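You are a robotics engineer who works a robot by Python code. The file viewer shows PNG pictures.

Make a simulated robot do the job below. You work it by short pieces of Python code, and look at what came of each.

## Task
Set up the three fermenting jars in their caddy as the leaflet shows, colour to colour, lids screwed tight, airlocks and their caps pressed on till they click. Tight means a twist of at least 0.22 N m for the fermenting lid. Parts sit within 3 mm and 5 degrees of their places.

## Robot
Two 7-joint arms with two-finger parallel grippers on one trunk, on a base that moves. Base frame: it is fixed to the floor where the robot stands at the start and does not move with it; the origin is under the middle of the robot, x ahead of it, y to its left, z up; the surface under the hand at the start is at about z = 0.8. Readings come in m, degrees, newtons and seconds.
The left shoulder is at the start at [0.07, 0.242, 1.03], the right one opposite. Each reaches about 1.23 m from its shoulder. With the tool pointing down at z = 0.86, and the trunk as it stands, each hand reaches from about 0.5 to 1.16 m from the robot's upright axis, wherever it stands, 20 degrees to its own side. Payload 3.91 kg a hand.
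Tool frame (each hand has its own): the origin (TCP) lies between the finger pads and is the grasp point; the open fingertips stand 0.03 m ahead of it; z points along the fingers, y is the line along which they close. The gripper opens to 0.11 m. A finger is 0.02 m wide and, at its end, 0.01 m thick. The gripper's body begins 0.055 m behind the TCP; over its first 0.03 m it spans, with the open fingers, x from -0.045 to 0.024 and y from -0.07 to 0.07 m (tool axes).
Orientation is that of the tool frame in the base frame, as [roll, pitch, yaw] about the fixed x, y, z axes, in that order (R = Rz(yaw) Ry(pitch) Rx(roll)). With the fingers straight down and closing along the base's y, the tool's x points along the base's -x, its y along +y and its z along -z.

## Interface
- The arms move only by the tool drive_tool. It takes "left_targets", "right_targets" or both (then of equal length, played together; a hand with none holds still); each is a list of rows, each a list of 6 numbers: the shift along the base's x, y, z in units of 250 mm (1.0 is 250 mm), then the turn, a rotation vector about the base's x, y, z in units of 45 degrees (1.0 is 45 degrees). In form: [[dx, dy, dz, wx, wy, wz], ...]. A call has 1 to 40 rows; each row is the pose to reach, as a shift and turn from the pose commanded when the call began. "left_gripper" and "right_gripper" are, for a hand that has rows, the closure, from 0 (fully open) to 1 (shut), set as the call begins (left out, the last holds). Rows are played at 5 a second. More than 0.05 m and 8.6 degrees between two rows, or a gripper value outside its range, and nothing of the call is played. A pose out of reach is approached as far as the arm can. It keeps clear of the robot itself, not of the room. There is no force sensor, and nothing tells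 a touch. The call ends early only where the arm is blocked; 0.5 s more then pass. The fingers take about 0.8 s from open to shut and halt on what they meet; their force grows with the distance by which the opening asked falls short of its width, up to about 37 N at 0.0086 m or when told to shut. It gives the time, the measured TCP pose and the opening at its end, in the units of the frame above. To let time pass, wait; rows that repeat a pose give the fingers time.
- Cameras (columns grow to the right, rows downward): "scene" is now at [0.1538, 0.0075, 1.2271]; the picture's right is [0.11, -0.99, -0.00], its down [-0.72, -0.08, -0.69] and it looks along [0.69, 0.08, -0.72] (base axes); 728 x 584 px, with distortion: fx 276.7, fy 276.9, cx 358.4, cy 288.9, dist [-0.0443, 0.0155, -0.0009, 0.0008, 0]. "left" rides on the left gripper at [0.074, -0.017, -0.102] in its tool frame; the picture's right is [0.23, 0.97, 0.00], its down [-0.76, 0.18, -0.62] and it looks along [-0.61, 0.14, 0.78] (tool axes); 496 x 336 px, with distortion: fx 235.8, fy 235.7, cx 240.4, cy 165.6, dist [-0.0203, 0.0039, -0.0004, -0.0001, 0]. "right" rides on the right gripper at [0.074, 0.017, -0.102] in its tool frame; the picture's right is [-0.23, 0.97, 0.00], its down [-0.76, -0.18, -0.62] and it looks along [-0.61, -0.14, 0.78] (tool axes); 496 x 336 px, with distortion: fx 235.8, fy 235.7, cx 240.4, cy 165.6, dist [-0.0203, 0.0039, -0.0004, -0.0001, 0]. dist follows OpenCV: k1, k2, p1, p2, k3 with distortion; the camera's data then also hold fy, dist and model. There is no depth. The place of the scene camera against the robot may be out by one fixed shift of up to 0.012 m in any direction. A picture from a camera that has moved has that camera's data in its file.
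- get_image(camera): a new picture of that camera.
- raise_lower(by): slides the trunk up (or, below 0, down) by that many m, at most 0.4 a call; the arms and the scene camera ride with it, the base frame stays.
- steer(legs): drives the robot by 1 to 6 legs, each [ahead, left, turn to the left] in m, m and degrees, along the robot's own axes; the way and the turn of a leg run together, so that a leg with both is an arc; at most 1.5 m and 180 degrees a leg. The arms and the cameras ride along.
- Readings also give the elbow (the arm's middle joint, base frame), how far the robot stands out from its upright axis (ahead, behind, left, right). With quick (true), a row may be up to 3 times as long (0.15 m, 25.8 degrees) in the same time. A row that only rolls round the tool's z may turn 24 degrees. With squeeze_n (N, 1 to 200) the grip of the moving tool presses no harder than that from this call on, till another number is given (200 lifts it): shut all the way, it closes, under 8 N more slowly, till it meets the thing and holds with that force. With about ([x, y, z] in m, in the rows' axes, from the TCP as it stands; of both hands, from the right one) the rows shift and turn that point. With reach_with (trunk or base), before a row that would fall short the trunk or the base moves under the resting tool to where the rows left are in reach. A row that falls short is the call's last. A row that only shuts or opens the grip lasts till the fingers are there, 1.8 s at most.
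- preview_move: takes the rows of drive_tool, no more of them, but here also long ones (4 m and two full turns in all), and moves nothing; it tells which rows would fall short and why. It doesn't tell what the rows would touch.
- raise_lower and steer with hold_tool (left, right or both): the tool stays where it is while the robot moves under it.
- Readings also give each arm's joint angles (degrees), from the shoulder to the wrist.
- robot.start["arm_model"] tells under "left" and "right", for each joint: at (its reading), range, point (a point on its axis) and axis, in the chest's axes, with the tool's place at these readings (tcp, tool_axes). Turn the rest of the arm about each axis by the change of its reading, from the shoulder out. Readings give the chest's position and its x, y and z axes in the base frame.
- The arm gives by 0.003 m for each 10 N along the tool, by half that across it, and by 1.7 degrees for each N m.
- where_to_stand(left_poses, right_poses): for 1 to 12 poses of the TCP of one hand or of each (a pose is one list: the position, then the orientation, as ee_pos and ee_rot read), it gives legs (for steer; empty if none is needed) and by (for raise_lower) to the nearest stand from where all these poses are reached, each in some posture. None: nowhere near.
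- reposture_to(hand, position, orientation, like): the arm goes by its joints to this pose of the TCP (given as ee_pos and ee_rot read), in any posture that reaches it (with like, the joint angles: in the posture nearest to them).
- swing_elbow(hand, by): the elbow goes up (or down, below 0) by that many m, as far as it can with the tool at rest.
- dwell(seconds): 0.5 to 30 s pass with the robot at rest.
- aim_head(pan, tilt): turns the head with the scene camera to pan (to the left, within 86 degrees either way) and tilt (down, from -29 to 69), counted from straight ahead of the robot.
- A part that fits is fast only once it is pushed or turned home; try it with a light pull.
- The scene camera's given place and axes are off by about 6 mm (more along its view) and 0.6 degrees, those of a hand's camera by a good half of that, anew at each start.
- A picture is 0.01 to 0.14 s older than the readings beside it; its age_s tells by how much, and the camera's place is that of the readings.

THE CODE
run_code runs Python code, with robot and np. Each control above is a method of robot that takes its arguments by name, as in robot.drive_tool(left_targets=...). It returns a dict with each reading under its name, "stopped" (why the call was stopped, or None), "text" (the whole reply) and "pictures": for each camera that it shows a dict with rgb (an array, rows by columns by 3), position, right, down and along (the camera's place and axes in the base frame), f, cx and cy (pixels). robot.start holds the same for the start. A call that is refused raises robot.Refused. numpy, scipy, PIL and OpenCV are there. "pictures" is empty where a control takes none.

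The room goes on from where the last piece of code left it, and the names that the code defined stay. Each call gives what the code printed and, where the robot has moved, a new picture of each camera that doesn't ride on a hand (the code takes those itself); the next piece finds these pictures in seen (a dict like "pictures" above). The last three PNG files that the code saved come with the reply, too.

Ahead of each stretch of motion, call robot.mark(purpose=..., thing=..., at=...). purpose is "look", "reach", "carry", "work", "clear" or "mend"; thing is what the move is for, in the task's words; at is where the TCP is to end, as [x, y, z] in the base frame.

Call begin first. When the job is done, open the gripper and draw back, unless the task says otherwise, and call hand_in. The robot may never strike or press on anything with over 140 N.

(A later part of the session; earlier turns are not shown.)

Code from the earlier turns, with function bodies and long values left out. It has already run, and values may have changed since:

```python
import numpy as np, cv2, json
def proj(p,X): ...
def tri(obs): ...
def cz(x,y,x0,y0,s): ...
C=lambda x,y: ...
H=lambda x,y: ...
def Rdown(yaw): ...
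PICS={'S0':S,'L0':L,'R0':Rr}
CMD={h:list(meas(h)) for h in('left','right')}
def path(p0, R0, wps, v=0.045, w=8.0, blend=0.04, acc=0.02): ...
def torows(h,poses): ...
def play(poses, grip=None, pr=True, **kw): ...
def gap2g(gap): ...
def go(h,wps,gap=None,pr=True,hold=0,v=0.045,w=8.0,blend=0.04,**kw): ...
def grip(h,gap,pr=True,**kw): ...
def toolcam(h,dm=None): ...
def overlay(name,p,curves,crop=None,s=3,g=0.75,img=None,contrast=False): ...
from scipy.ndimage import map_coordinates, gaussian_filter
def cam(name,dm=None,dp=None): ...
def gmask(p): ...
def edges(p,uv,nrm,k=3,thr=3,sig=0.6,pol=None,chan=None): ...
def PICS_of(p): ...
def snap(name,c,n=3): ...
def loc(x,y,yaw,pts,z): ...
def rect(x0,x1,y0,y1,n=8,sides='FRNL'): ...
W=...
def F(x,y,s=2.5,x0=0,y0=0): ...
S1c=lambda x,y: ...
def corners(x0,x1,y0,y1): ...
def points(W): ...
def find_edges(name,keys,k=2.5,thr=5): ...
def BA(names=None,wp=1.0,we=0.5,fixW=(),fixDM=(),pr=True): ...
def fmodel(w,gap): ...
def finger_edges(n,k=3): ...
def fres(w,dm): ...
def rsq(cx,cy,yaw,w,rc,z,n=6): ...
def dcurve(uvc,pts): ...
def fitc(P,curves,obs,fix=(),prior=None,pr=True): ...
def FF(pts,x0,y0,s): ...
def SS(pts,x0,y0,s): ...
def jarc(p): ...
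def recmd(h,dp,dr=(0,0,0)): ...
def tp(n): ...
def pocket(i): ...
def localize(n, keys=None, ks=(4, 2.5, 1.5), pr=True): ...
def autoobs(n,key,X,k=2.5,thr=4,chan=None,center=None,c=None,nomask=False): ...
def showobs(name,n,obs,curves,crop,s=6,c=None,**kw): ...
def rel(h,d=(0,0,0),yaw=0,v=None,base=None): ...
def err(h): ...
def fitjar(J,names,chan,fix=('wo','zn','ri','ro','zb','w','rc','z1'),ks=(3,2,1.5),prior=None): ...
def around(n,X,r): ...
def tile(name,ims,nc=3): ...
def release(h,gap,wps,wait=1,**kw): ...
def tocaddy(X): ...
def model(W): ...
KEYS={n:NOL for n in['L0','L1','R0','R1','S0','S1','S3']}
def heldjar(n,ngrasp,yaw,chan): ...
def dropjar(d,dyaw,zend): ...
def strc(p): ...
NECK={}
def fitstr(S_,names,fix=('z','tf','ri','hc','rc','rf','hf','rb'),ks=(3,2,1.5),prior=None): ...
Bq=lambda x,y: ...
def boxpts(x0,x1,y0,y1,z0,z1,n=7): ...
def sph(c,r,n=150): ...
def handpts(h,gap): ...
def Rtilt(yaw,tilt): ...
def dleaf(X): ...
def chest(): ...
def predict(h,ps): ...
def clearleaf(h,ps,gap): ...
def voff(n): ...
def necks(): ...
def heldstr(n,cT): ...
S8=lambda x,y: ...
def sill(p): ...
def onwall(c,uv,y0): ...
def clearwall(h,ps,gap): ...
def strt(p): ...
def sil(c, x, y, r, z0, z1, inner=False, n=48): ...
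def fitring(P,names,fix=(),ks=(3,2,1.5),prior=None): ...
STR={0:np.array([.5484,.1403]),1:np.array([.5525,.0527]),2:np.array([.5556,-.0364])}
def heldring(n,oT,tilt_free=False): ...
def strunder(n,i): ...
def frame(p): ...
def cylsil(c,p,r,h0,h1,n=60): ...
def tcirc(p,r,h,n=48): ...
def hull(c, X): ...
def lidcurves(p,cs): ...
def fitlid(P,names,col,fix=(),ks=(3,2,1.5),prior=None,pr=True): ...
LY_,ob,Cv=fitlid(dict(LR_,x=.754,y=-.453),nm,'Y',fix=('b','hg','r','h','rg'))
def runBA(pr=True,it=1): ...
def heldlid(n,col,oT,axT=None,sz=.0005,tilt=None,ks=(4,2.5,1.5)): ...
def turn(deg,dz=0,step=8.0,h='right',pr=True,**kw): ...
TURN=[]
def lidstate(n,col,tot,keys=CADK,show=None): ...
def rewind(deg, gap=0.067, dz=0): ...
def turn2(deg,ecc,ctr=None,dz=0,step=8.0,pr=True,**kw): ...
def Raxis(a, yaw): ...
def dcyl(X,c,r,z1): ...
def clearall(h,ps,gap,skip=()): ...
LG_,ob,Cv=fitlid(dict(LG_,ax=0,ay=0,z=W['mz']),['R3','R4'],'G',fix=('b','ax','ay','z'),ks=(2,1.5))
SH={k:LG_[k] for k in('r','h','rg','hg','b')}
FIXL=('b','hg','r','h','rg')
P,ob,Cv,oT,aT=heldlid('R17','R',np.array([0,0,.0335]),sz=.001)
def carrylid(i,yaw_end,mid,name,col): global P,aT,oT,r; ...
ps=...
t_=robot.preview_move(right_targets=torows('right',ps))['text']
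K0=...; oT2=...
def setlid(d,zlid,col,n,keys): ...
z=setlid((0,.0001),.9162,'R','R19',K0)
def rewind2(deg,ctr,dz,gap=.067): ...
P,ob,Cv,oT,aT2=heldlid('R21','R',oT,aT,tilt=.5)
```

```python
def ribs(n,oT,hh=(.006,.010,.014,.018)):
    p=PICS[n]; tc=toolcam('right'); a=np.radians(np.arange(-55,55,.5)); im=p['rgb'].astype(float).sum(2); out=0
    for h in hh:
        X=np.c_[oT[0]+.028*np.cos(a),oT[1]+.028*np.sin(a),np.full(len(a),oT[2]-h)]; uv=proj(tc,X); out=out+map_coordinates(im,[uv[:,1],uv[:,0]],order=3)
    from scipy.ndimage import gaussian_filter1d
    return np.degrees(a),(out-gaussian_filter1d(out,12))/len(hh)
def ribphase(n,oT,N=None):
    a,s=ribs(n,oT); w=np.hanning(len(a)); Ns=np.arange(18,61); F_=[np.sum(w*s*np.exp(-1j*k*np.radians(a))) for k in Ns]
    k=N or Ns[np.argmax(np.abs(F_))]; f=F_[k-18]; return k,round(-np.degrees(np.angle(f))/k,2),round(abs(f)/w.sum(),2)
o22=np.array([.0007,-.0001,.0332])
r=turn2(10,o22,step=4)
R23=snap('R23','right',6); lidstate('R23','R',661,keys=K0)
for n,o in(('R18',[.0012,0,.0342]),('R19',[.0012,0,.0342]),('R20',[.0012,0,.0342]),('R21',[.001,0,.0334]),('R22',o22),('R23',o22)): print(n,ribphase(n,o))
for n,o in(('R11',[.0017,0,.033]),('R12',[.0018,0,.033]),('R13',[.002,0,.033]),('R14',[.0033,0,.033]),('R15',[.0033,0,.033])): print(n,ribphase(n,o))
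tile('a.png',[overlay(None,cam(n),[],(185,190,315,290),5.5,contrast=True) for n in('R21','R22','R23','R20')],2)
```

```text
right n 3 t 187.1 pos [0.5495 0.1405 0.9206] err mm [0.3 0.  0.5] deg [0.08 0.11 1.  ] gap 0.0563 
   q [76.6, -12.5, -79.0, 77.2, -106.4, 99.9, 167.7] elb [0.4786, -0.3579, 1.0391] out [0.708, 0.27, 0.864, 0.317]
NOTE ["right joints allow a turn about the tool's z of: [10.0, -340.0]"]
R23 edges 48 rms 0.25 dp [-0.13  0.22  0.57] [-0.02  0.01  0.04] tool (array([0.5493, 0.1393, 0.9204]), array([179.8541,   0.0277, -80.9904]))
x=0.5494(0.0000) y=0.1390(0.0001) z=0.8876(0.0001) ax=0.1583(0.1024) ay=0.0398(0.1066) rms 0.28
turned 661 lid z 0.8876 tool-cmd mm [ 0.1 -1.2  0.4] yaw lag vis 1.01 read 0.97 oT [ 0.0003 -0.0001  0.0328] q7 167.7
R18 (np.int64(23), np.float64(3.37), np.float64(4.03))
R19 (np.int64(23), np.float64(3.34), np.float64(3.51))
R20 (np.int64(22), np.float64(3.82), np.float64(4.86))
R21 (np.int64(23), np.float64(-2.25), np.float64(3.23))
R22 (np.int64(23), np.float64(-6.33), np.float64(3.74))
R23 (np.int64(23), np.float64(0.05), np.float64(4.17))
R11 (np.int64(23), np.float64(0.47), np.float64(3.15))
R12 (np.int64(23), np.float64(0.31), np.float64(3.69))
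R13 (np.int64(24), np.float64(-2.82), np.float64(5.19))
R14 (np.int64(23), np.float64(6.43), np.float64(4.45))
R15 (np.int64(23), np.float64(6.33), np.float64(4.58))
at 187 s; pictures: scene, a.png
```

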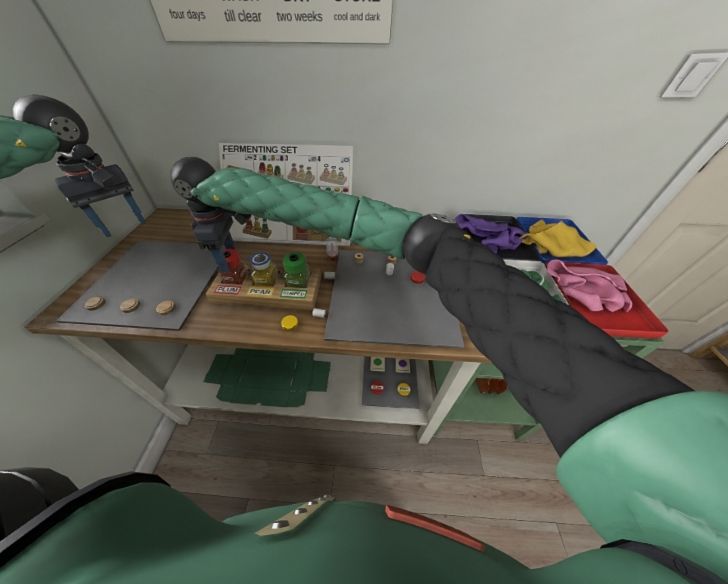

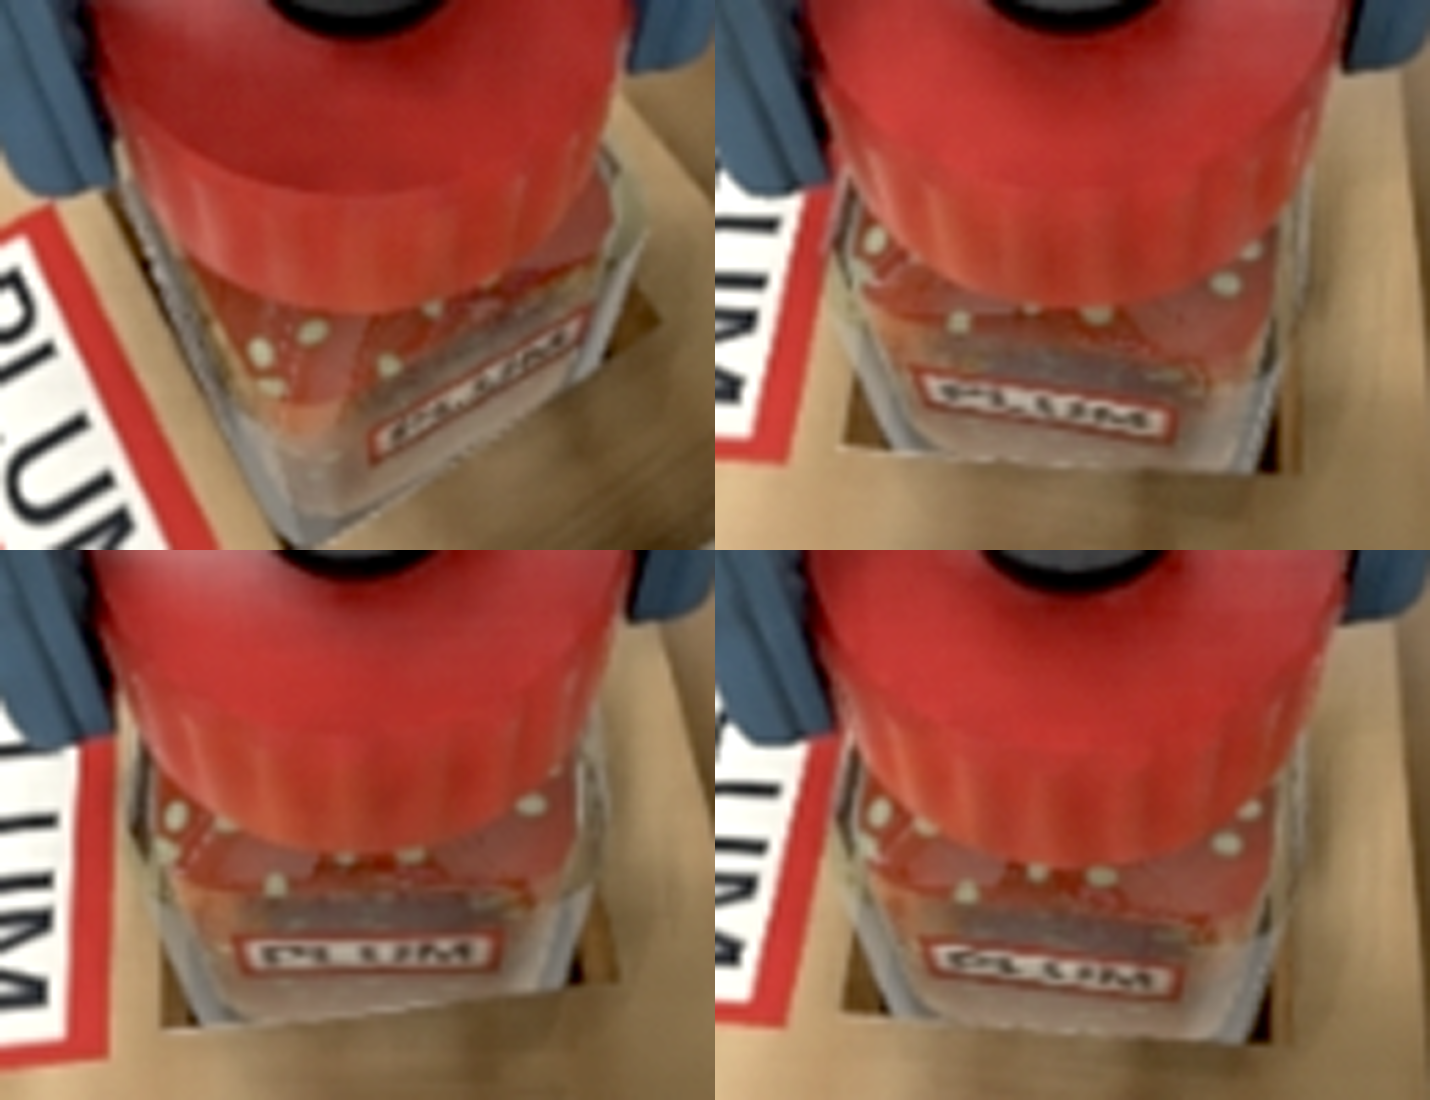

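```python
def lab(p):
    # white field of the label on the face whose normal has heading p['yaw']
    f=lambda s,z:loc(p['x'],p['y'],p['yaw'],np.c_[np.full(len(s),p['d']),s],z); s=np.linspace(-.8,.8,14)*p['w']; zz=np.linspace(p['z0']+.002,p['z1']-.002,4)
    e=lambda k:np.vstack([f(np.array([k*p['w']]),z) for z in zz])
    return {'t':f(s,p['z1']),'b':f(s,p['z0']),'l':e(-1),'r':e(1)}
def labcorn(p):
    f=lambda s,z:loc(p['x'],p['y'],p['yaw'],[(p['d'],s*p['w'])],z)[0]
    return {'TL':f(-1,p['z1']),'TR':f(1,p['z1']),'BL':f(-1,p['z0']),'BR':f(1,p['z0'])}
LAB=fitc(dict(x=.5554,y=-.036,yaw=-87.6,d=.0292,w=.016,z0=.852,z1=.861),labcorn,[('L30',k,F(*v,4,100,130)) for k,v in dict(TL=(446,709),TR=(636,761),BL=(449,747),BR=(629,797)).items()],fix=('y','d'))
def jaryaw(n,x,y,yaw,pr=True):
    P=dict(LAB,x=x,y=y,yaw=yaw); ctr=lambda P:np.vstack(list(lab(P).values())).mean(0)
    for k in(2.5,1.5,1.2):
        Cv=lab(P); ob=[autoobs(n,key,X,k,3,[.0,.45,.9],center=ctr(P),nomask=True) for key,X in Cv.items()]; ob=[o for o in ob if len(o[2])]
        ext=lambda p:{k:np.array([v[0]-(v[-1]-v[0]),v[-1]+(v[-1]-v[0])]) if k in'lr' else np.vstack([v[0]-(v[-1]-v[0])*.2,v,v[-1]+(v[-1]-v[0])*.2]) for k,v in lab(p).items()}
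        P=fitc(P,ext,ob,fix=('d','w','z0','z1'),pr=False)
    if pr: print(n,'jar at',round(P['x'],4),round(P['y'],4),'twist',round((P['yaw']-W['cyaw']+45)%90-45,2))
    return P,ob
ims=[]
for n,x,y,yw in(('R20',.5494,.14,-88),('R23',.5494,.14,-92),('R10',.556,-.036,-88),('R15',.556,-.036,-91)):
    P,ob=jaryaw(n,x,y,yw); ims.append(showobs(None,n,ob,list(lab(P).values()),(200,245,300,290),7))
tile('a.png',ims,2)
```

```text
x=0.5555(0.0002) yaw=-87.8377(0.3516) w=0.0150(0.0001) z0=0.8517(0.0002) z1=0.8619(0.0002) rms 0.19
R20 jar at 0.5494 0.1407 twist -2.92
R23 jar at 0.5495 0.1397 twist -6.0
R10 jar at 0.5553 -0.035 twist -1.63
R15 jar at 0.5562 -0.0362 twist -5.49
at 187 s; pictures: a.png
```

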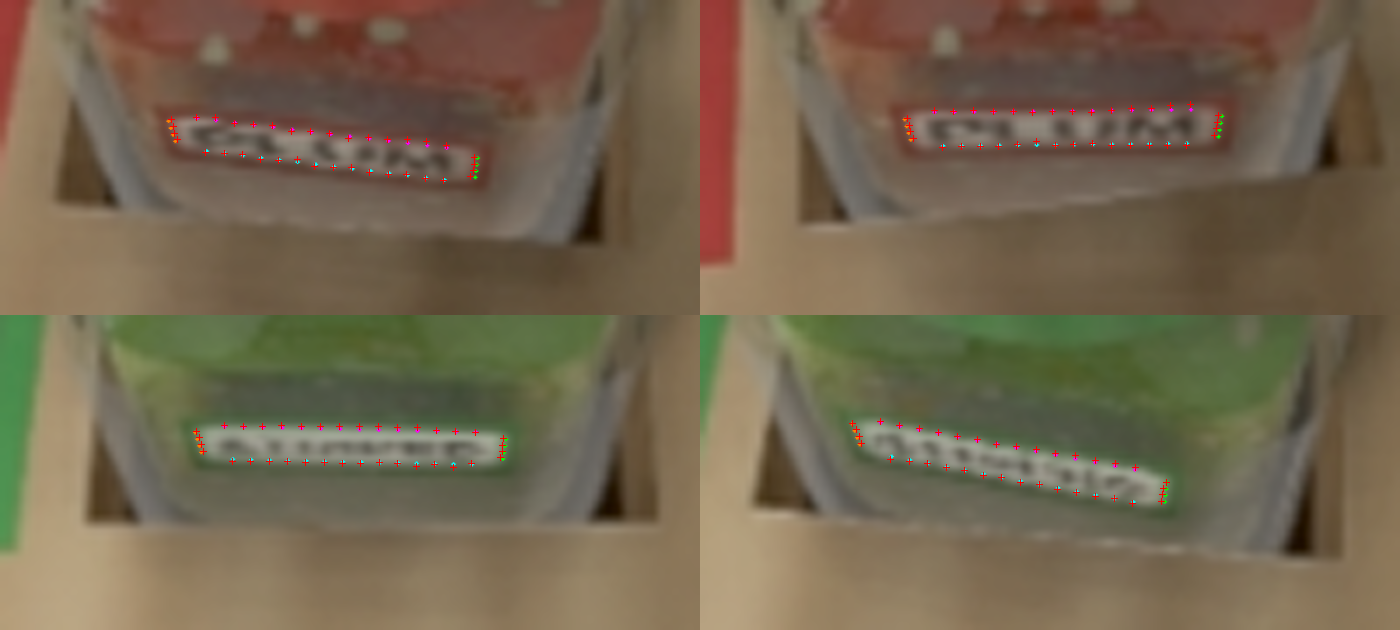

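```python
robot.mark(purpose='work',thing='red jar',at=[.5494,.1397,0.92])
r=turn2(-6.6,np.array([.0003,0,0]),step=3.3)
R24=snap('R24','right',6); lidstate('R24','R',654,keys=K0)
P,ob=jaryaw('R24',.5494,.14,-88); print(ribphase('R24',[.0003,0,.033]),ribphase('R23',[.0003,0,.033]))
showobs('a.png','R24',ob,list(lab(P).values()),(170,180,330,310),6)
```

```text
right n 2 t 187.8 pos [0.5485 0.1413 0.9201] err mm [-0.7  0.9  0. ] deg [-0.12  0.07 -0.2 ] gap 0.0561 
   q [77.0, -12.5, -79.4, 77.1, -106.0, 99.5, 162.4] elb [0.4811, -0.3538, 1.0418] out [0.709, 0.27, 0.865, 0.316]
NOTE ["right joints allow a turn about the tool's z of: [10.0, -330.0]"]
R24 edges 54 rms 0.26 dp [0.25 0.4  0.1 ] [-0.03 -0.01  0.03] tool (array([0.5487, 0.1407, 0.9201]), array([179.8955,  -0.0931, -75.5829]))
x=0.5488(0.0000) y=0.1403(0.0000) z=0.8874(0.0000) ax=0.0869(0.1045) ay=0.0540(0.1050) rms 0.27
turned 654 lid z 0.8874 tool-cmd mm [-0.5  0.2  0.1] yaw lag vis -0.18 read -0.21 oT [ 0.0004 -0.0001  0.0327] q7 162.4
R24 jar at 0.549 0.141 twist -0.66
(np.int64(23), np.float64(-0.15), np.float64(4.12)) (np.int64(23), np.float64(-0.52), np.float64(4.14))
at 188 s; pictures: scene, a.png
```

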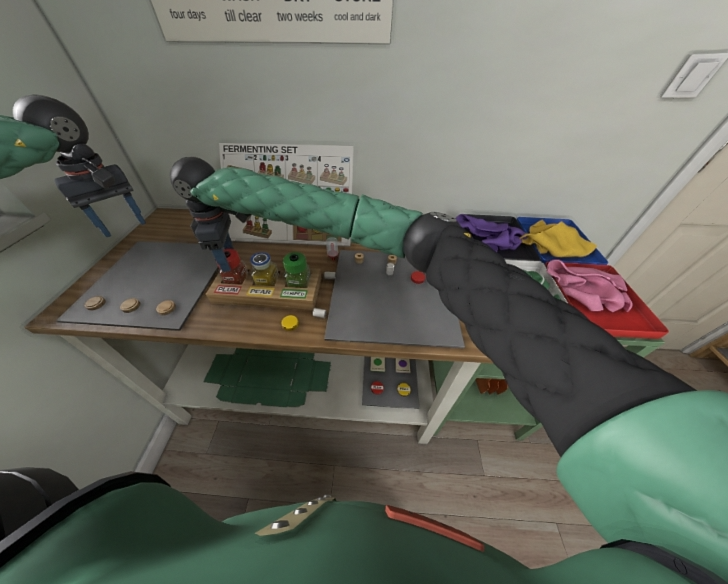

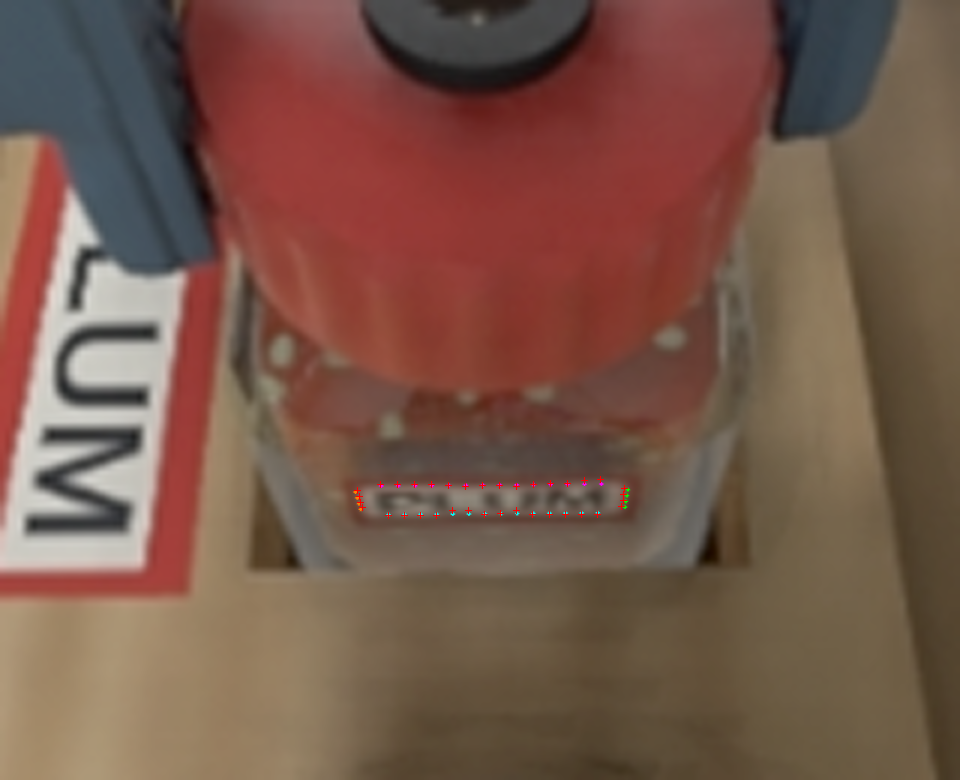

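```python
robot.mark(purpose='clear',thing='red lid',at=[.5488,.1403,0.97])
r=grip('right',.068,squeeze_n=200,pr=False)
R25=snap('R25','right',4); KEYS['R25']=K0; localize('R25',K0)
PR,ob,Cv=fitlid(dict(LG_,x=.549,y=.14,z=.8874),['R25'],'R',fix=FIXL,ks=(3,2,1.5))
PG,ob,Cv=fitlid(dict(LG_,x=.556,y=-.0365,z=.8874),['R15'],'G',fix=FIXL,ks=(3,2,1.5))
robot.mark(purpose='mend',thing='green jar',at=[PG['x'],PG['y'],0.921])
p=CMD['right'][0]; q=np.array([PG['x']+.0002,PG['y']+.0003,0.9205])
ps=path(*CMD['right'],[(p+[0,0,.052],Rdown(-62)),(q+[0,0,.052],Rdown(-6)),(q,Rdown(6),.025)],blend=.015,w=8.3)
r=play({'right':ps})
R26=snap('R26','right',4); KB=['cF','cR','nL','nN']; KEYS['R26']=KB; localize('R26',KB)
P,ob=jaryaw('R26',.556,-.036,-3); Pq,ob2,Cv=fitlid(PG,['R26'],'G',fix=FIXL,ks=(3,2,1.5))
showobs('a.png','R26',ob,list(lab(P).values()),(150,130,350,310),5)
```

```text
NOTE ["right joints allow a turn about the tool's z of: [10.0, -330.0]"]
R25 edges 63 rms 0.29 dp [0.3  0.25 0.2 ] [-0.   -0.01  0.06] tool (array([0.5482, 0.1401, 0.9207]), array([179.883 ,  -0.0797, -75.4937]))
x=0.5489(0.0000) y=0.1402(0.0001) z=0.8874(0.0001) ax=0.2073(0.1341) ay=0.1121(0.1398) rms 0.30
x=0.5567(0.0001) y=-0.0367(0.0001) z=0.8871(0.0001) ax=0.1087(0.2045) ay=-0.6020(0.1795) rms 0.39
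right n 12 t 191.8 pos [ 0.5576 -0.0376  0.9228] err mm [ 0.7 -1.2  2.3] deg [-0.03  0.3   0.1 ] gap 0.0679 
   q [81.1, 6.9, -83.8, 97.1, -98.4, 95.9, 83.0] elb [0.5036, -0.5404, 1.0693] out [0.759, 0.27, 0.863, 0.33]
NOTE ["right joints allow a turn about the tool's z of: [90.0, -250.0]"]
R26 edges 23 rms 0.35 dp [-0.2   0.79  0.38] [-0.01  0.06  0.04] tool (array([ 0.558 , -0.0367,  0.922 ]), array([179.9279,   0.2897,   6.142 ]))
R26 jar at 0.5556 -0.0361 twist -5.71
x=0.5566(0.0001) y=-0.0362(0.0000) z=0.8877(0.0001) ax=-0.0302(0.1498) ay=-0.0751(0.1527) rms 0.33
at 192 s; pictures: scene, a.png
```

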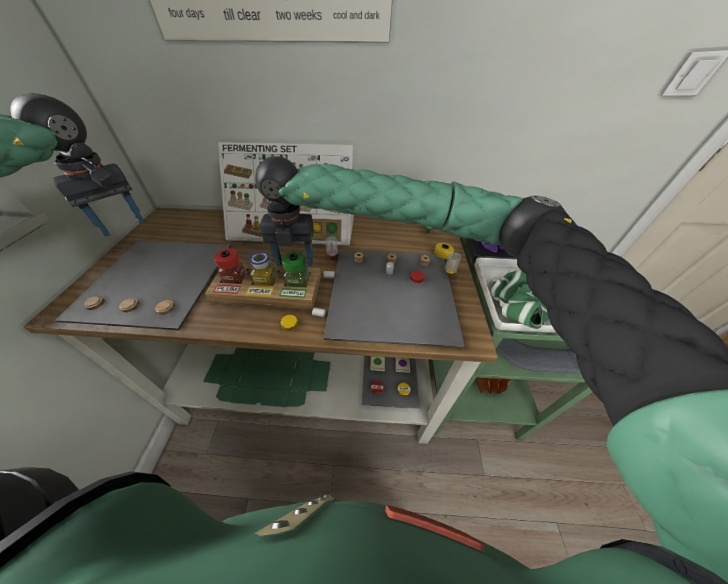

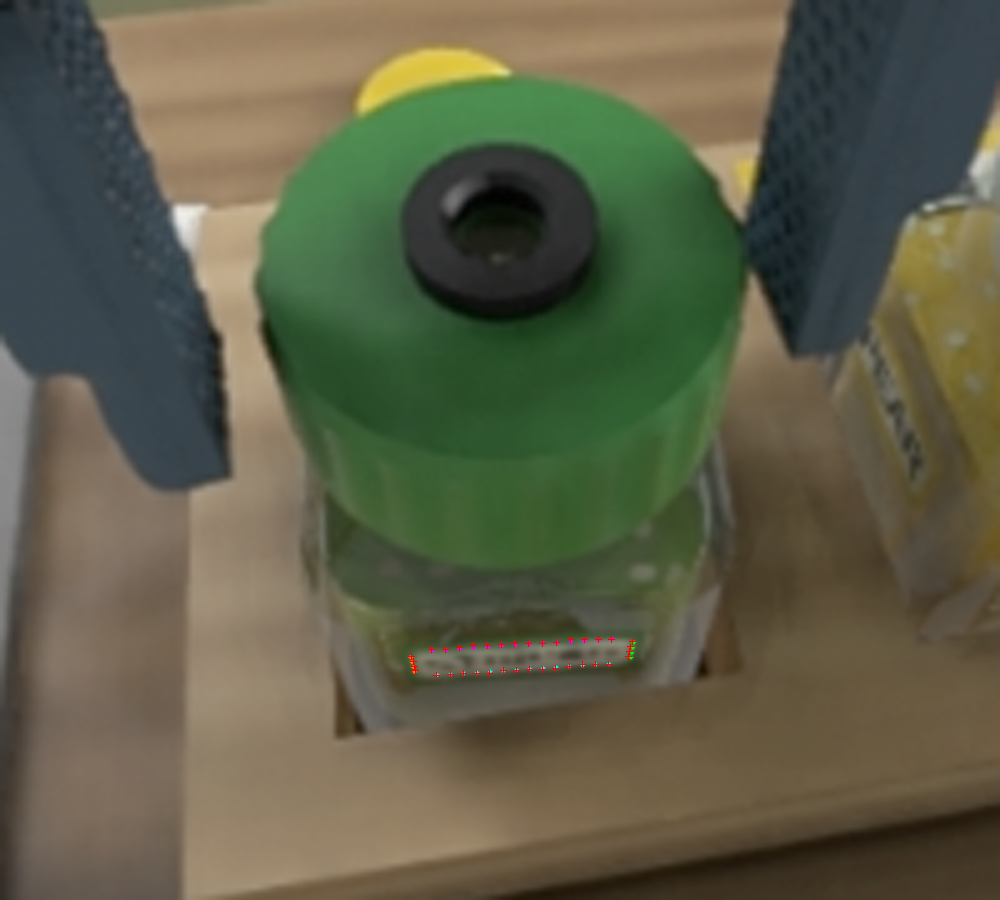

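```python
r=play({'right':[rel('right',(-.0012,.0004,-.001))]},{'right':1.0},squeeze_n=17)
if r['right_finger_gap']>.058: r=grip('right',0)
r=turn2(-5.7,np.zeros(3),step=2.9)
R27=snap('R27','right',4); KEYS['R27']=KB; localize('R27',KB)
P,ob=jaryaw('R27',.556,-.036,2.3)
showobs('a.png','R27',ob,list(lab(P).values()),(150,130,350,310),5)
LY_,ob,Cv=fitlid(dict(LY_,**SH),['R0','R1','S0','S7'],'Y',fix=FIXL)
Rl,ol=frame(LY_); g=ol+Rl[:,2]*.0335
for yw in (30,52,75,100,120,140,160,180,200,232):
    Rg=Raxis(Rl[:,2],yw); print(yw,clearall('right',[(g+Rl[:,2]*s,Rg) for s in(0,.02,.05)],.072))
```

```text
right n 1 t 192.9 pos [ 0.5554 -0.034   0.9211] err mm [-0.3  2.   1.6] deg [-0.52  0.15  0.1 ] gap 0.0559 
   q [81.2, 6.7, -83.9, 97.0, -98.4, 96.1, 83.1] elb [0.5037, -0.5394, 1.0707] out [0.758, 0.27, 0.863, 0.329]
NOTE ["right joints allow a turn about the tool's z of: [90.0, -250.0]"]
right n 2 t 193.5 pos [ 0.5552 -0.0338  0.921 ] err mm [-0.5  2.2  1.5] deg [-0.24  0.16 -0.4 ] gap 0.0555 
   q [81.3, 6.8, -84.1, 97.2, -98.3, 95.6, 77.9] elb [0.5024, -0.5377, 1.0732] out [0.758, 0.27, 0.863, 0.329]
NOTE ["right joints allow a turn about the tool's z of: [100.0, -250.0]"]
R27 edges 23 rms 0.35 dp [-0.1  -0.43  0.41] [-0.02  0.04  0.04] tool (array([ 0.5564, -0.0355,  0.9207]), array([179.802 ,   0.1347,  11.3952]))
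R27 jar at 0.5555 -0.0355 twist -0.24
x=0.7553(0.0001) y=-0.4500(0.0001) z=0.8041(0.0001) ax=6.5785(0.3398) ay=7.5490(0.3678) rms 0.31
30 {'leaf': np.float64(0.244), 'airR': np.float64(0.265), 'airG': np.float64(0.024), 'airY': np.float64(0.029)}
52 {'leaf': np.float64(0.24), 'airR': np.float64(0.27), 'airG': np.float64(0.03), 'airY': np.float64(0.014)}
75 {'leaf': np.float64(0.222), 'airR': np.float64(0.269), 'airG': np.float64(0.033), 'airY': np.float64(0.014)}
100 {'leaf': np.float64(0.22), 'airR': np.float64(0.251), 'airG': np.float64(0.027), 'airY': np.float64(0.017)}
120 {'leaf': np.float64(0.231), 'airR': np.float64(0.249), 'airG': np.float64(0.03), 'airY': np.float64(0.015)}
140 {'leaf': np.float64(0.241), 'airR': np.float64(0.258), 'airG': np.float64(0.019), 'airY': np.float64(0.034)}
160 {'leaf': np.float64(0.241), 'airR': np.float64(0.266), 'airG': np.float64(0.027), 'airY': np.float64(0.051)}
180 {'leaf': np.float64(0.24), 'airR': np.float64(0.267), 'airG': np.float64(0.049), 'airY': np.float64(0.042)}
200 {'leaf': np.float64(0.232), 'airR': np.float64(0.266), 'airG': np.float64(0.058), 'airY': np.float64(0.039)}
232 {'leaf': np.float64(0.245), 'airR': np.float64(0.259), 'airG': np.float64(0.042), 'airY': np.float64(0.023)}
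at 193 s; pictures: scene, a.png
```

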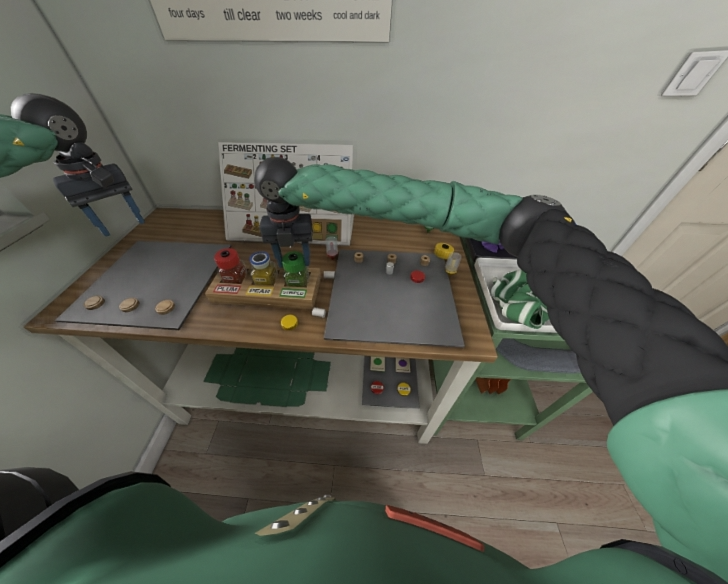

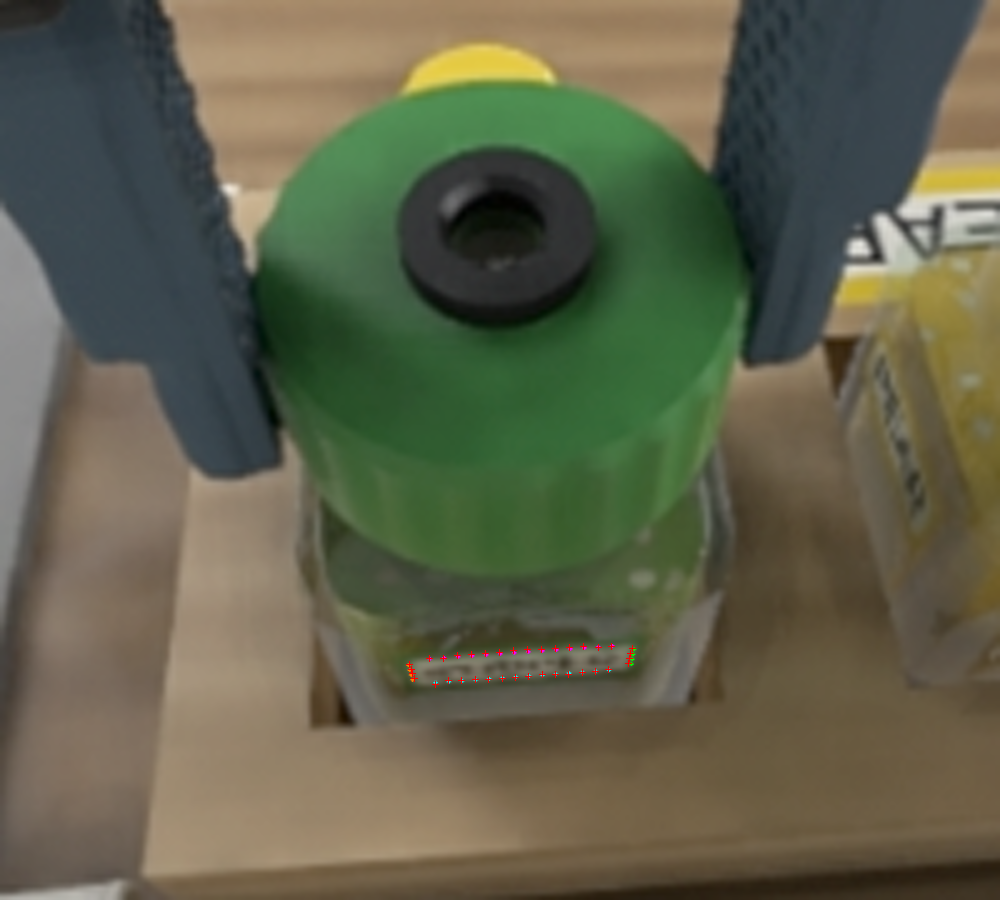

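```python
print('tray corner',tri([(cam('R0'),H(404,170)),(cam('R1'),F(378,640))]),'cloth tip',tri([(cam('R0'),H(510,315)),(cam('S0'),C(735,160))]))
print('airY top',tri([(cam('R0'),H(487,73)),(cam('S0'),cz(1115,360,410,190,6))]))
robot.mark(purpose='clear',thing='green lid',at=[.5564,-.036,0.97])
r=grip('right',.068,squeeze_n=200,pr=False)
R28=snap('R28','right',4); KEYS['R28']=KB; localize('R28',KB); PG,ob2,Cv=fitlid(PG,['R28'],'G',fix=FIXL,ks=(3,2,1.5))
Rg=Raxis(Rl[:,2],172); p=CMD['right'][0]
wps=[(p+[0,0,.055],Rdown(26)),((0.66,-0.27,0.99),Rdown(100)),(g+Rl[:,2]*.11,Raxis(Rl[:,2],162)),(g+Rl[:,2]*.05,Rg)]
ps=path(*CMD['right'],wps,blend=.025,w=8.3); predict('right',ps); cl=clearall('right',ps+[(g,Rg)],.074); print(cl,len(ps))
robot.mark(purpose='reach',thing='yellow lid',at=list(g))
if min(cl.values())>.02:
    r=play({'right':ps},{'right':gap2g(.074)})
    R29=snap('R29','right',6); KEYS['R29']=['nF','nR']; localize('R29',KEYS['R29'])
    LYa,ob,Cv=fitlid(LY_,['R29'],'Y',fix=FIXL,prior={'z':(LY_['z'],.0005)}); print(voff('R29'))
    showobs('a.png','R29',ob,[Cv['R29s'],Cv['R29g']]+[model(W)[k] for k in KEYS['R29']],(0,60,496,336),2.5)
```

```text
tray corner (array([ 0.7246, -0.541 ,  0.8243]), [array([-0.2, -1.8]), array([-0.1,  1.4])]) cloth tip (array([ 0.8935, -0.4885,  0.8174]), [array([-1.3, -1.1]), array([-0.8, -0.9])])
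airY top (array([ 0.6655, -0.4605,  0.869 ]), [array([-0.7, -0.5]), array([-0.5, -0.3])])
NOTE ["right joints allow a turn about the tool's z of: [100.0, -250.0]"]
R28 edges 23 rms 0.35 dp [-0.36  0.86  0.09] [0.01 0.05 0.04] tool (array([ 0.5567, -0.0359,  0.9209]), array([-179.981 ,    0.2   ,   11.7477]))
x=0.5565(0.0001) y=-0.0355(0.0000) z=0.8880(0.0001) ax=0.1500(0.1379) ay=-0.0800(0.1441) rms 0.32
pred q end [  78.   39.  -80.   86.  -89.   92. -126.] elbow end [ 0.4056 -0.8103  1.0713] max elbow y -0.529 max err 0.0001
{'leaf': np.float64(0.163), 'airR': np.float64(0.077), 'airG': np.float64(0.041), 'airY': np.float64(0.045)} 22
right n 22 t 199.1 pos [ 0.7675 -0.4582  0.8862] err mm [ 1.2  1.4 -0.1] deg [-0.19 -0.22  0.21] gap 0.074 
   q [78.8, 38.3, -80.3, 85.3, -89.5, 91.9, -126.3] elb [0.4066, -0.8175, 1.0721] out [0.952, 0.27, 0.86, 0.637]
NOTE ["right joints allow a turn about the tool's z of: [300.0, -40.0]"]
R29 edges 11 rms 0.16 dp [-0.45 -0.57 -0.1 ] [-0.01  0.01 -0.  ] tool (array([ 0.7673, -0.4599,  0.8862]), array([174.5989,  -8.1367, 172.9633]))
x=0.7550(0.0001) y=-0.4502(0.0001) z=0.8034(0.0001) ax=5.8992(0.1812) ay=7.8068(0.1933) rms 0.27
[-0.001   0.0003  0.0002]
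at 199 s; pictures: scene, a.png
```

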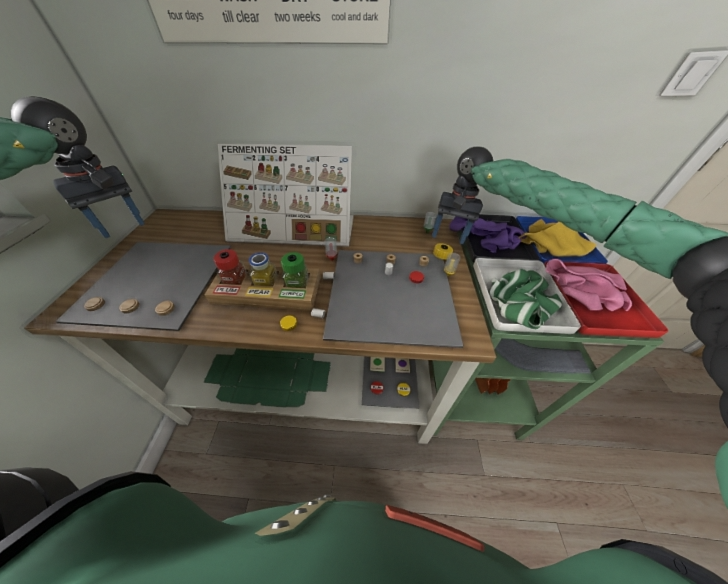

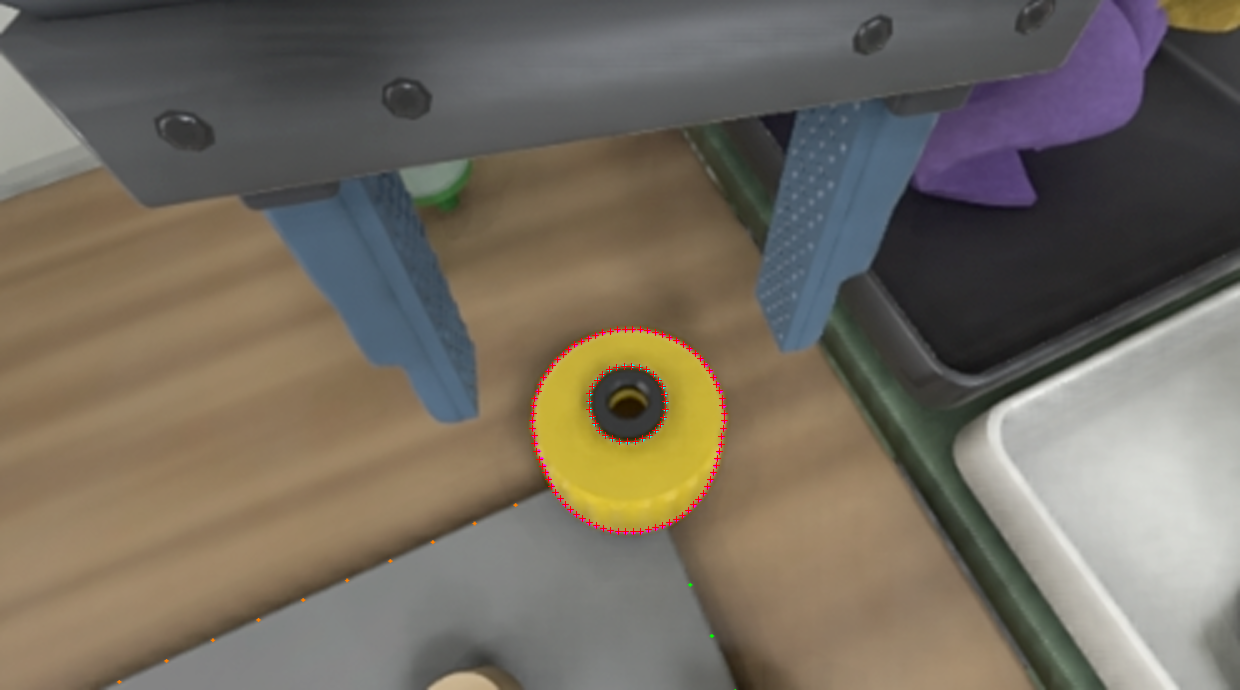

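```python
Rl,ol=frame(dict(LYa,ax=6.1,ay=7.7)); Rg=Raxis(Rl[:,2],172); g=ol+Rl[:,2]*.0355+np.array([-.0008,.0002,.0002])
r=go('right',[(g+Rl[:,2]*.03,Rg),(g,Rg,.02)],gap=.070,pr=False)
r=grip('right',0)
R30=snap('R30','right',4)
P,ob,Cv,oT,aT=heldlid('R30','Y',np.array([0,0,.0355]),sz=.001); print(oT,aT)
ps,o,cl=carrylid(1,252,lambda p,R:[(p-R[:,2]*.06,None),((0.74,-0.40,0.985),Rdown(182)),((0.60,-0.10,0.995),Rdown(222))],'yellow lid','Y')
t_=robot.preview_move(right_targets=torows('right',ps))['text']; print(t_)
if t_.startswith('every') and .053<r['right_finger_gap']<.057 and min(cl.values())>.02:
    r=play({'right':ps})
    K1=['cN','cF']+[a_+b+c for a_ in'li' for b in '12' for c in 'FRNL']
    R31=snap('R31','right',6); KEYS['R31']=K1; localize('R31',K1)
    P,ob,Cv,oT2,aT2=heldlid('R31','Y',oT,aT,tilt=.5); print(oT2,aT2,STR[1],NECK[1],voff('R31'))
    showobs('b.png','R31',ob,[Cv['R31s'],Cv['R31g']]+[model(W)[k] for k in K1],(60,90,440,336),3.3)
```

```text
NOTE ["right joints allow a turn about the tool's z of: [300.0, -40.0]"]
right n 1 t 201.8 pos [ 0.7586 -0.4541  0.8408] err mm [-0.4 -0.3  2.2] deg [-0.37 -0.08  0.11] gap 0.0561 
   q [76.1, 37.9, -81.5, 85.3, -91.5, 89.6, -126.1] elb [0.4038, -0.8131, 1.0516] out [0.947, 0.27, 0.86, 0.633]
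NOTE ["right joints allow a turn about the tool's z of: [300.0, -40.0]"]
x=0.7548(0.0001) y=-0.4509(0.0001) z=0.8049(0.0001) ax=5.7756(0.1412) ay=7.8568(0.1389) rms 0.24
[-0.     -0.0001  0.0357] [-0.0035  0.0004 -1.    ]
pred q end [  85.   -3.  -86.   88.  -95.   94. -162.] elbow end [ 0.5065 -0.4428  1.1143] max elbow y -0.442 max err 0.0001
{'leaf': np.float64(0.179), 'airR': np.float64(0.087), 'airG': np.float64(0.042), 'airY': np.float64(0.059)} 18
every row is in reach
right n 18 t 206.5 pos [0.5533 0.0527 0.9499] err mm [ 1.2  0.2 -0.3] deg [0.38 0.19 0.1 ] gap 0.0561 
   q [85.6, -2.0, -85.9, 88.5, -94.8, 93.5, -162.0] elb [0.5054, -0.4564, 1.1159] out [0.717, 0.27, 0.864, 0.306]
NOTE ["right joints allow a turn about the tool's z of: [340.0, 0.0]"]
R31 edges 53 rms 0.23 dp [ 0.18 -0.68  0.6 ] [-0.02 -0.02  0.12] tool (array([0.5533, 0.0517, 0.9508]), array([ 179.7085,    0.1888, -107.8464]))
x=0.5533(0.0000) y=0.0521(0.0001) z=0.9150(0.0001) ax=0.1716(0.1027) ay=0.3103(0.1028) rms 0.27
[-0.0002 -0.0001  0.0358] [-0.0021 -0.001  -1.    ] [0.5522 0.0525] [0.5529 0.0523] [-0.0012  0.0007 -0.0006]
at 207 s; pictures: scene, b.png
```

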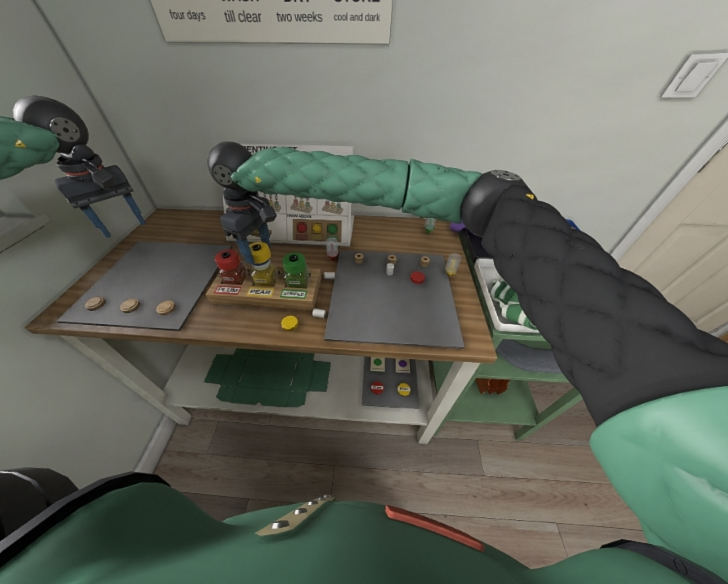

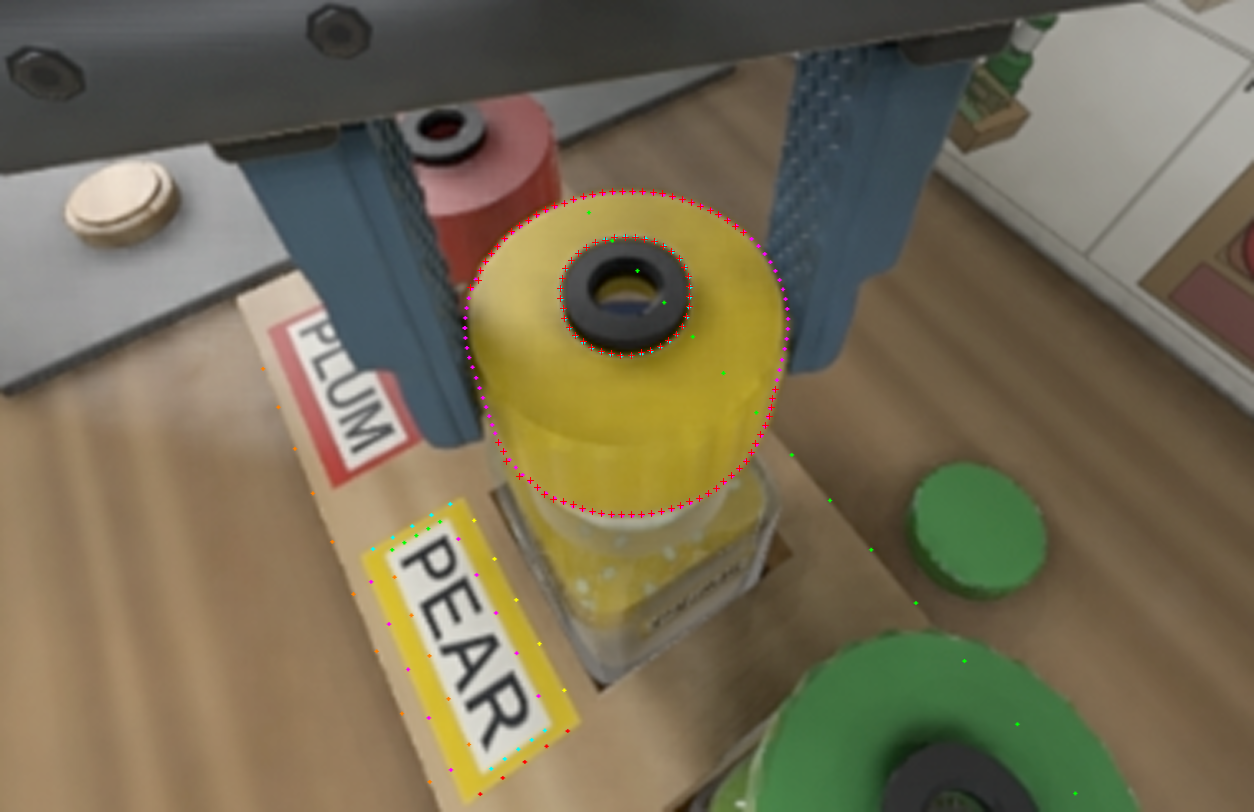

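```python
oT=oT2
z=setlid((-.0009,.0002),.9155,'Y','R32',K1)
if z is not None and z<.8955:
    robot.mark(purpose='work',thing='yellow lid',at=[STR[1][0],STR[1][1],0.92])
    r=turn2(326,oT,dz=-.0022,step=8.3)
    R33=snap('R33','right',4); lidstate('R33','Y',326,keys=K1,show='a.png')
```

```text
right n 2 t 207.2 pos [0.5529 0.0522 0.9373] err mm [ 1.7 -0.5  0.1] deg [0.25 0.13 0.1 ] gap 0.0561 
   q [85.0, -2.0, -86.5, 88.4, -95.4, 92.8, -162.0] elb [0.5084, -0.4524, 1.1101] out [0.717, 0.27, 0.864, 0.306]
NOTE ["right joints allow a turn about the tool's z of: [340.0, 0.0]"]
right n 2 t 207.9 pos [0.5516 0.0511 0.9294] err mm [ 0.4 -1.6  4. ] deg [ 0.44 -0.25 -0.  ] gap 0.0561 
   q [84.6, -2.0, -87.2, 88.6, -96.2, 92.2, -161.9] elb [0.5066, -0.4557, 1.1042] out [0.716, 0.27, 0.864, 0.307]
NOTE ["right joints allow a turn about the tool's z of: [340.0, 0.0]"]
R32 edges 54 rms 0.24 dp [-0.    0.48  0.39] [ 0.01 -0.01  0.11] tool (array([0.5517, 0.0518, 0.9293]), array([-179.8865,    0.4414, -107.8622]))
x=0.5519(0.0000) y=0.0522(0.0001) z=0.8937(0.0001) ax=0.3240(0.1025) ay=-0.0758(0.1058) rms 0.24
turned 0 lid z 0.8937 tool-cmd mm [ 0.5 -0.9  3.9] yaw lag vis 0.14 read 0.02 oT [-0.0001  0.      0.0356] q7 -161.9
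right n 40 t 216.4 pos [0.5524 0.0522 0.9254] err mm [ 1.  -0.4  2.2] deg [ 0.03 -0.1  -0.2 ] gap 0.0561 
   q [77.2, -2.9, -79.4, 88.4, -103.9, 100.2, 162.8] elb [0.4955, -0.4465, 1.0388] out [0.714, 0.27, 0.864, 0.307]
NOTE ["right joints allow a turn about the tool's z of: [10.0, -330.0]"]
R33 edges 47 rms 0.28 dp [-0.29  0.19  0.34] [0.01 0.   0.09] tool (array([0.5521, 0.0518, 0.9257]), array([-179.9083,    0.0172,  -74.1001]))
x=0.5522(0.0000) y=0.0519(0.0001) z=0.8901(0.0001) ax=0.0305(0.1072) ay=-0.2321(0.1040) rms 0.30
turned 326 lid z 0.8901 tool-cmd mm [ 0.7 -0.9  2.5] yaw lag vis -0.1 read -0.19 oT [-0.0001 -0.0001  0.0355] q7 162.8
at 216 s; pictures: scene, a.png
```

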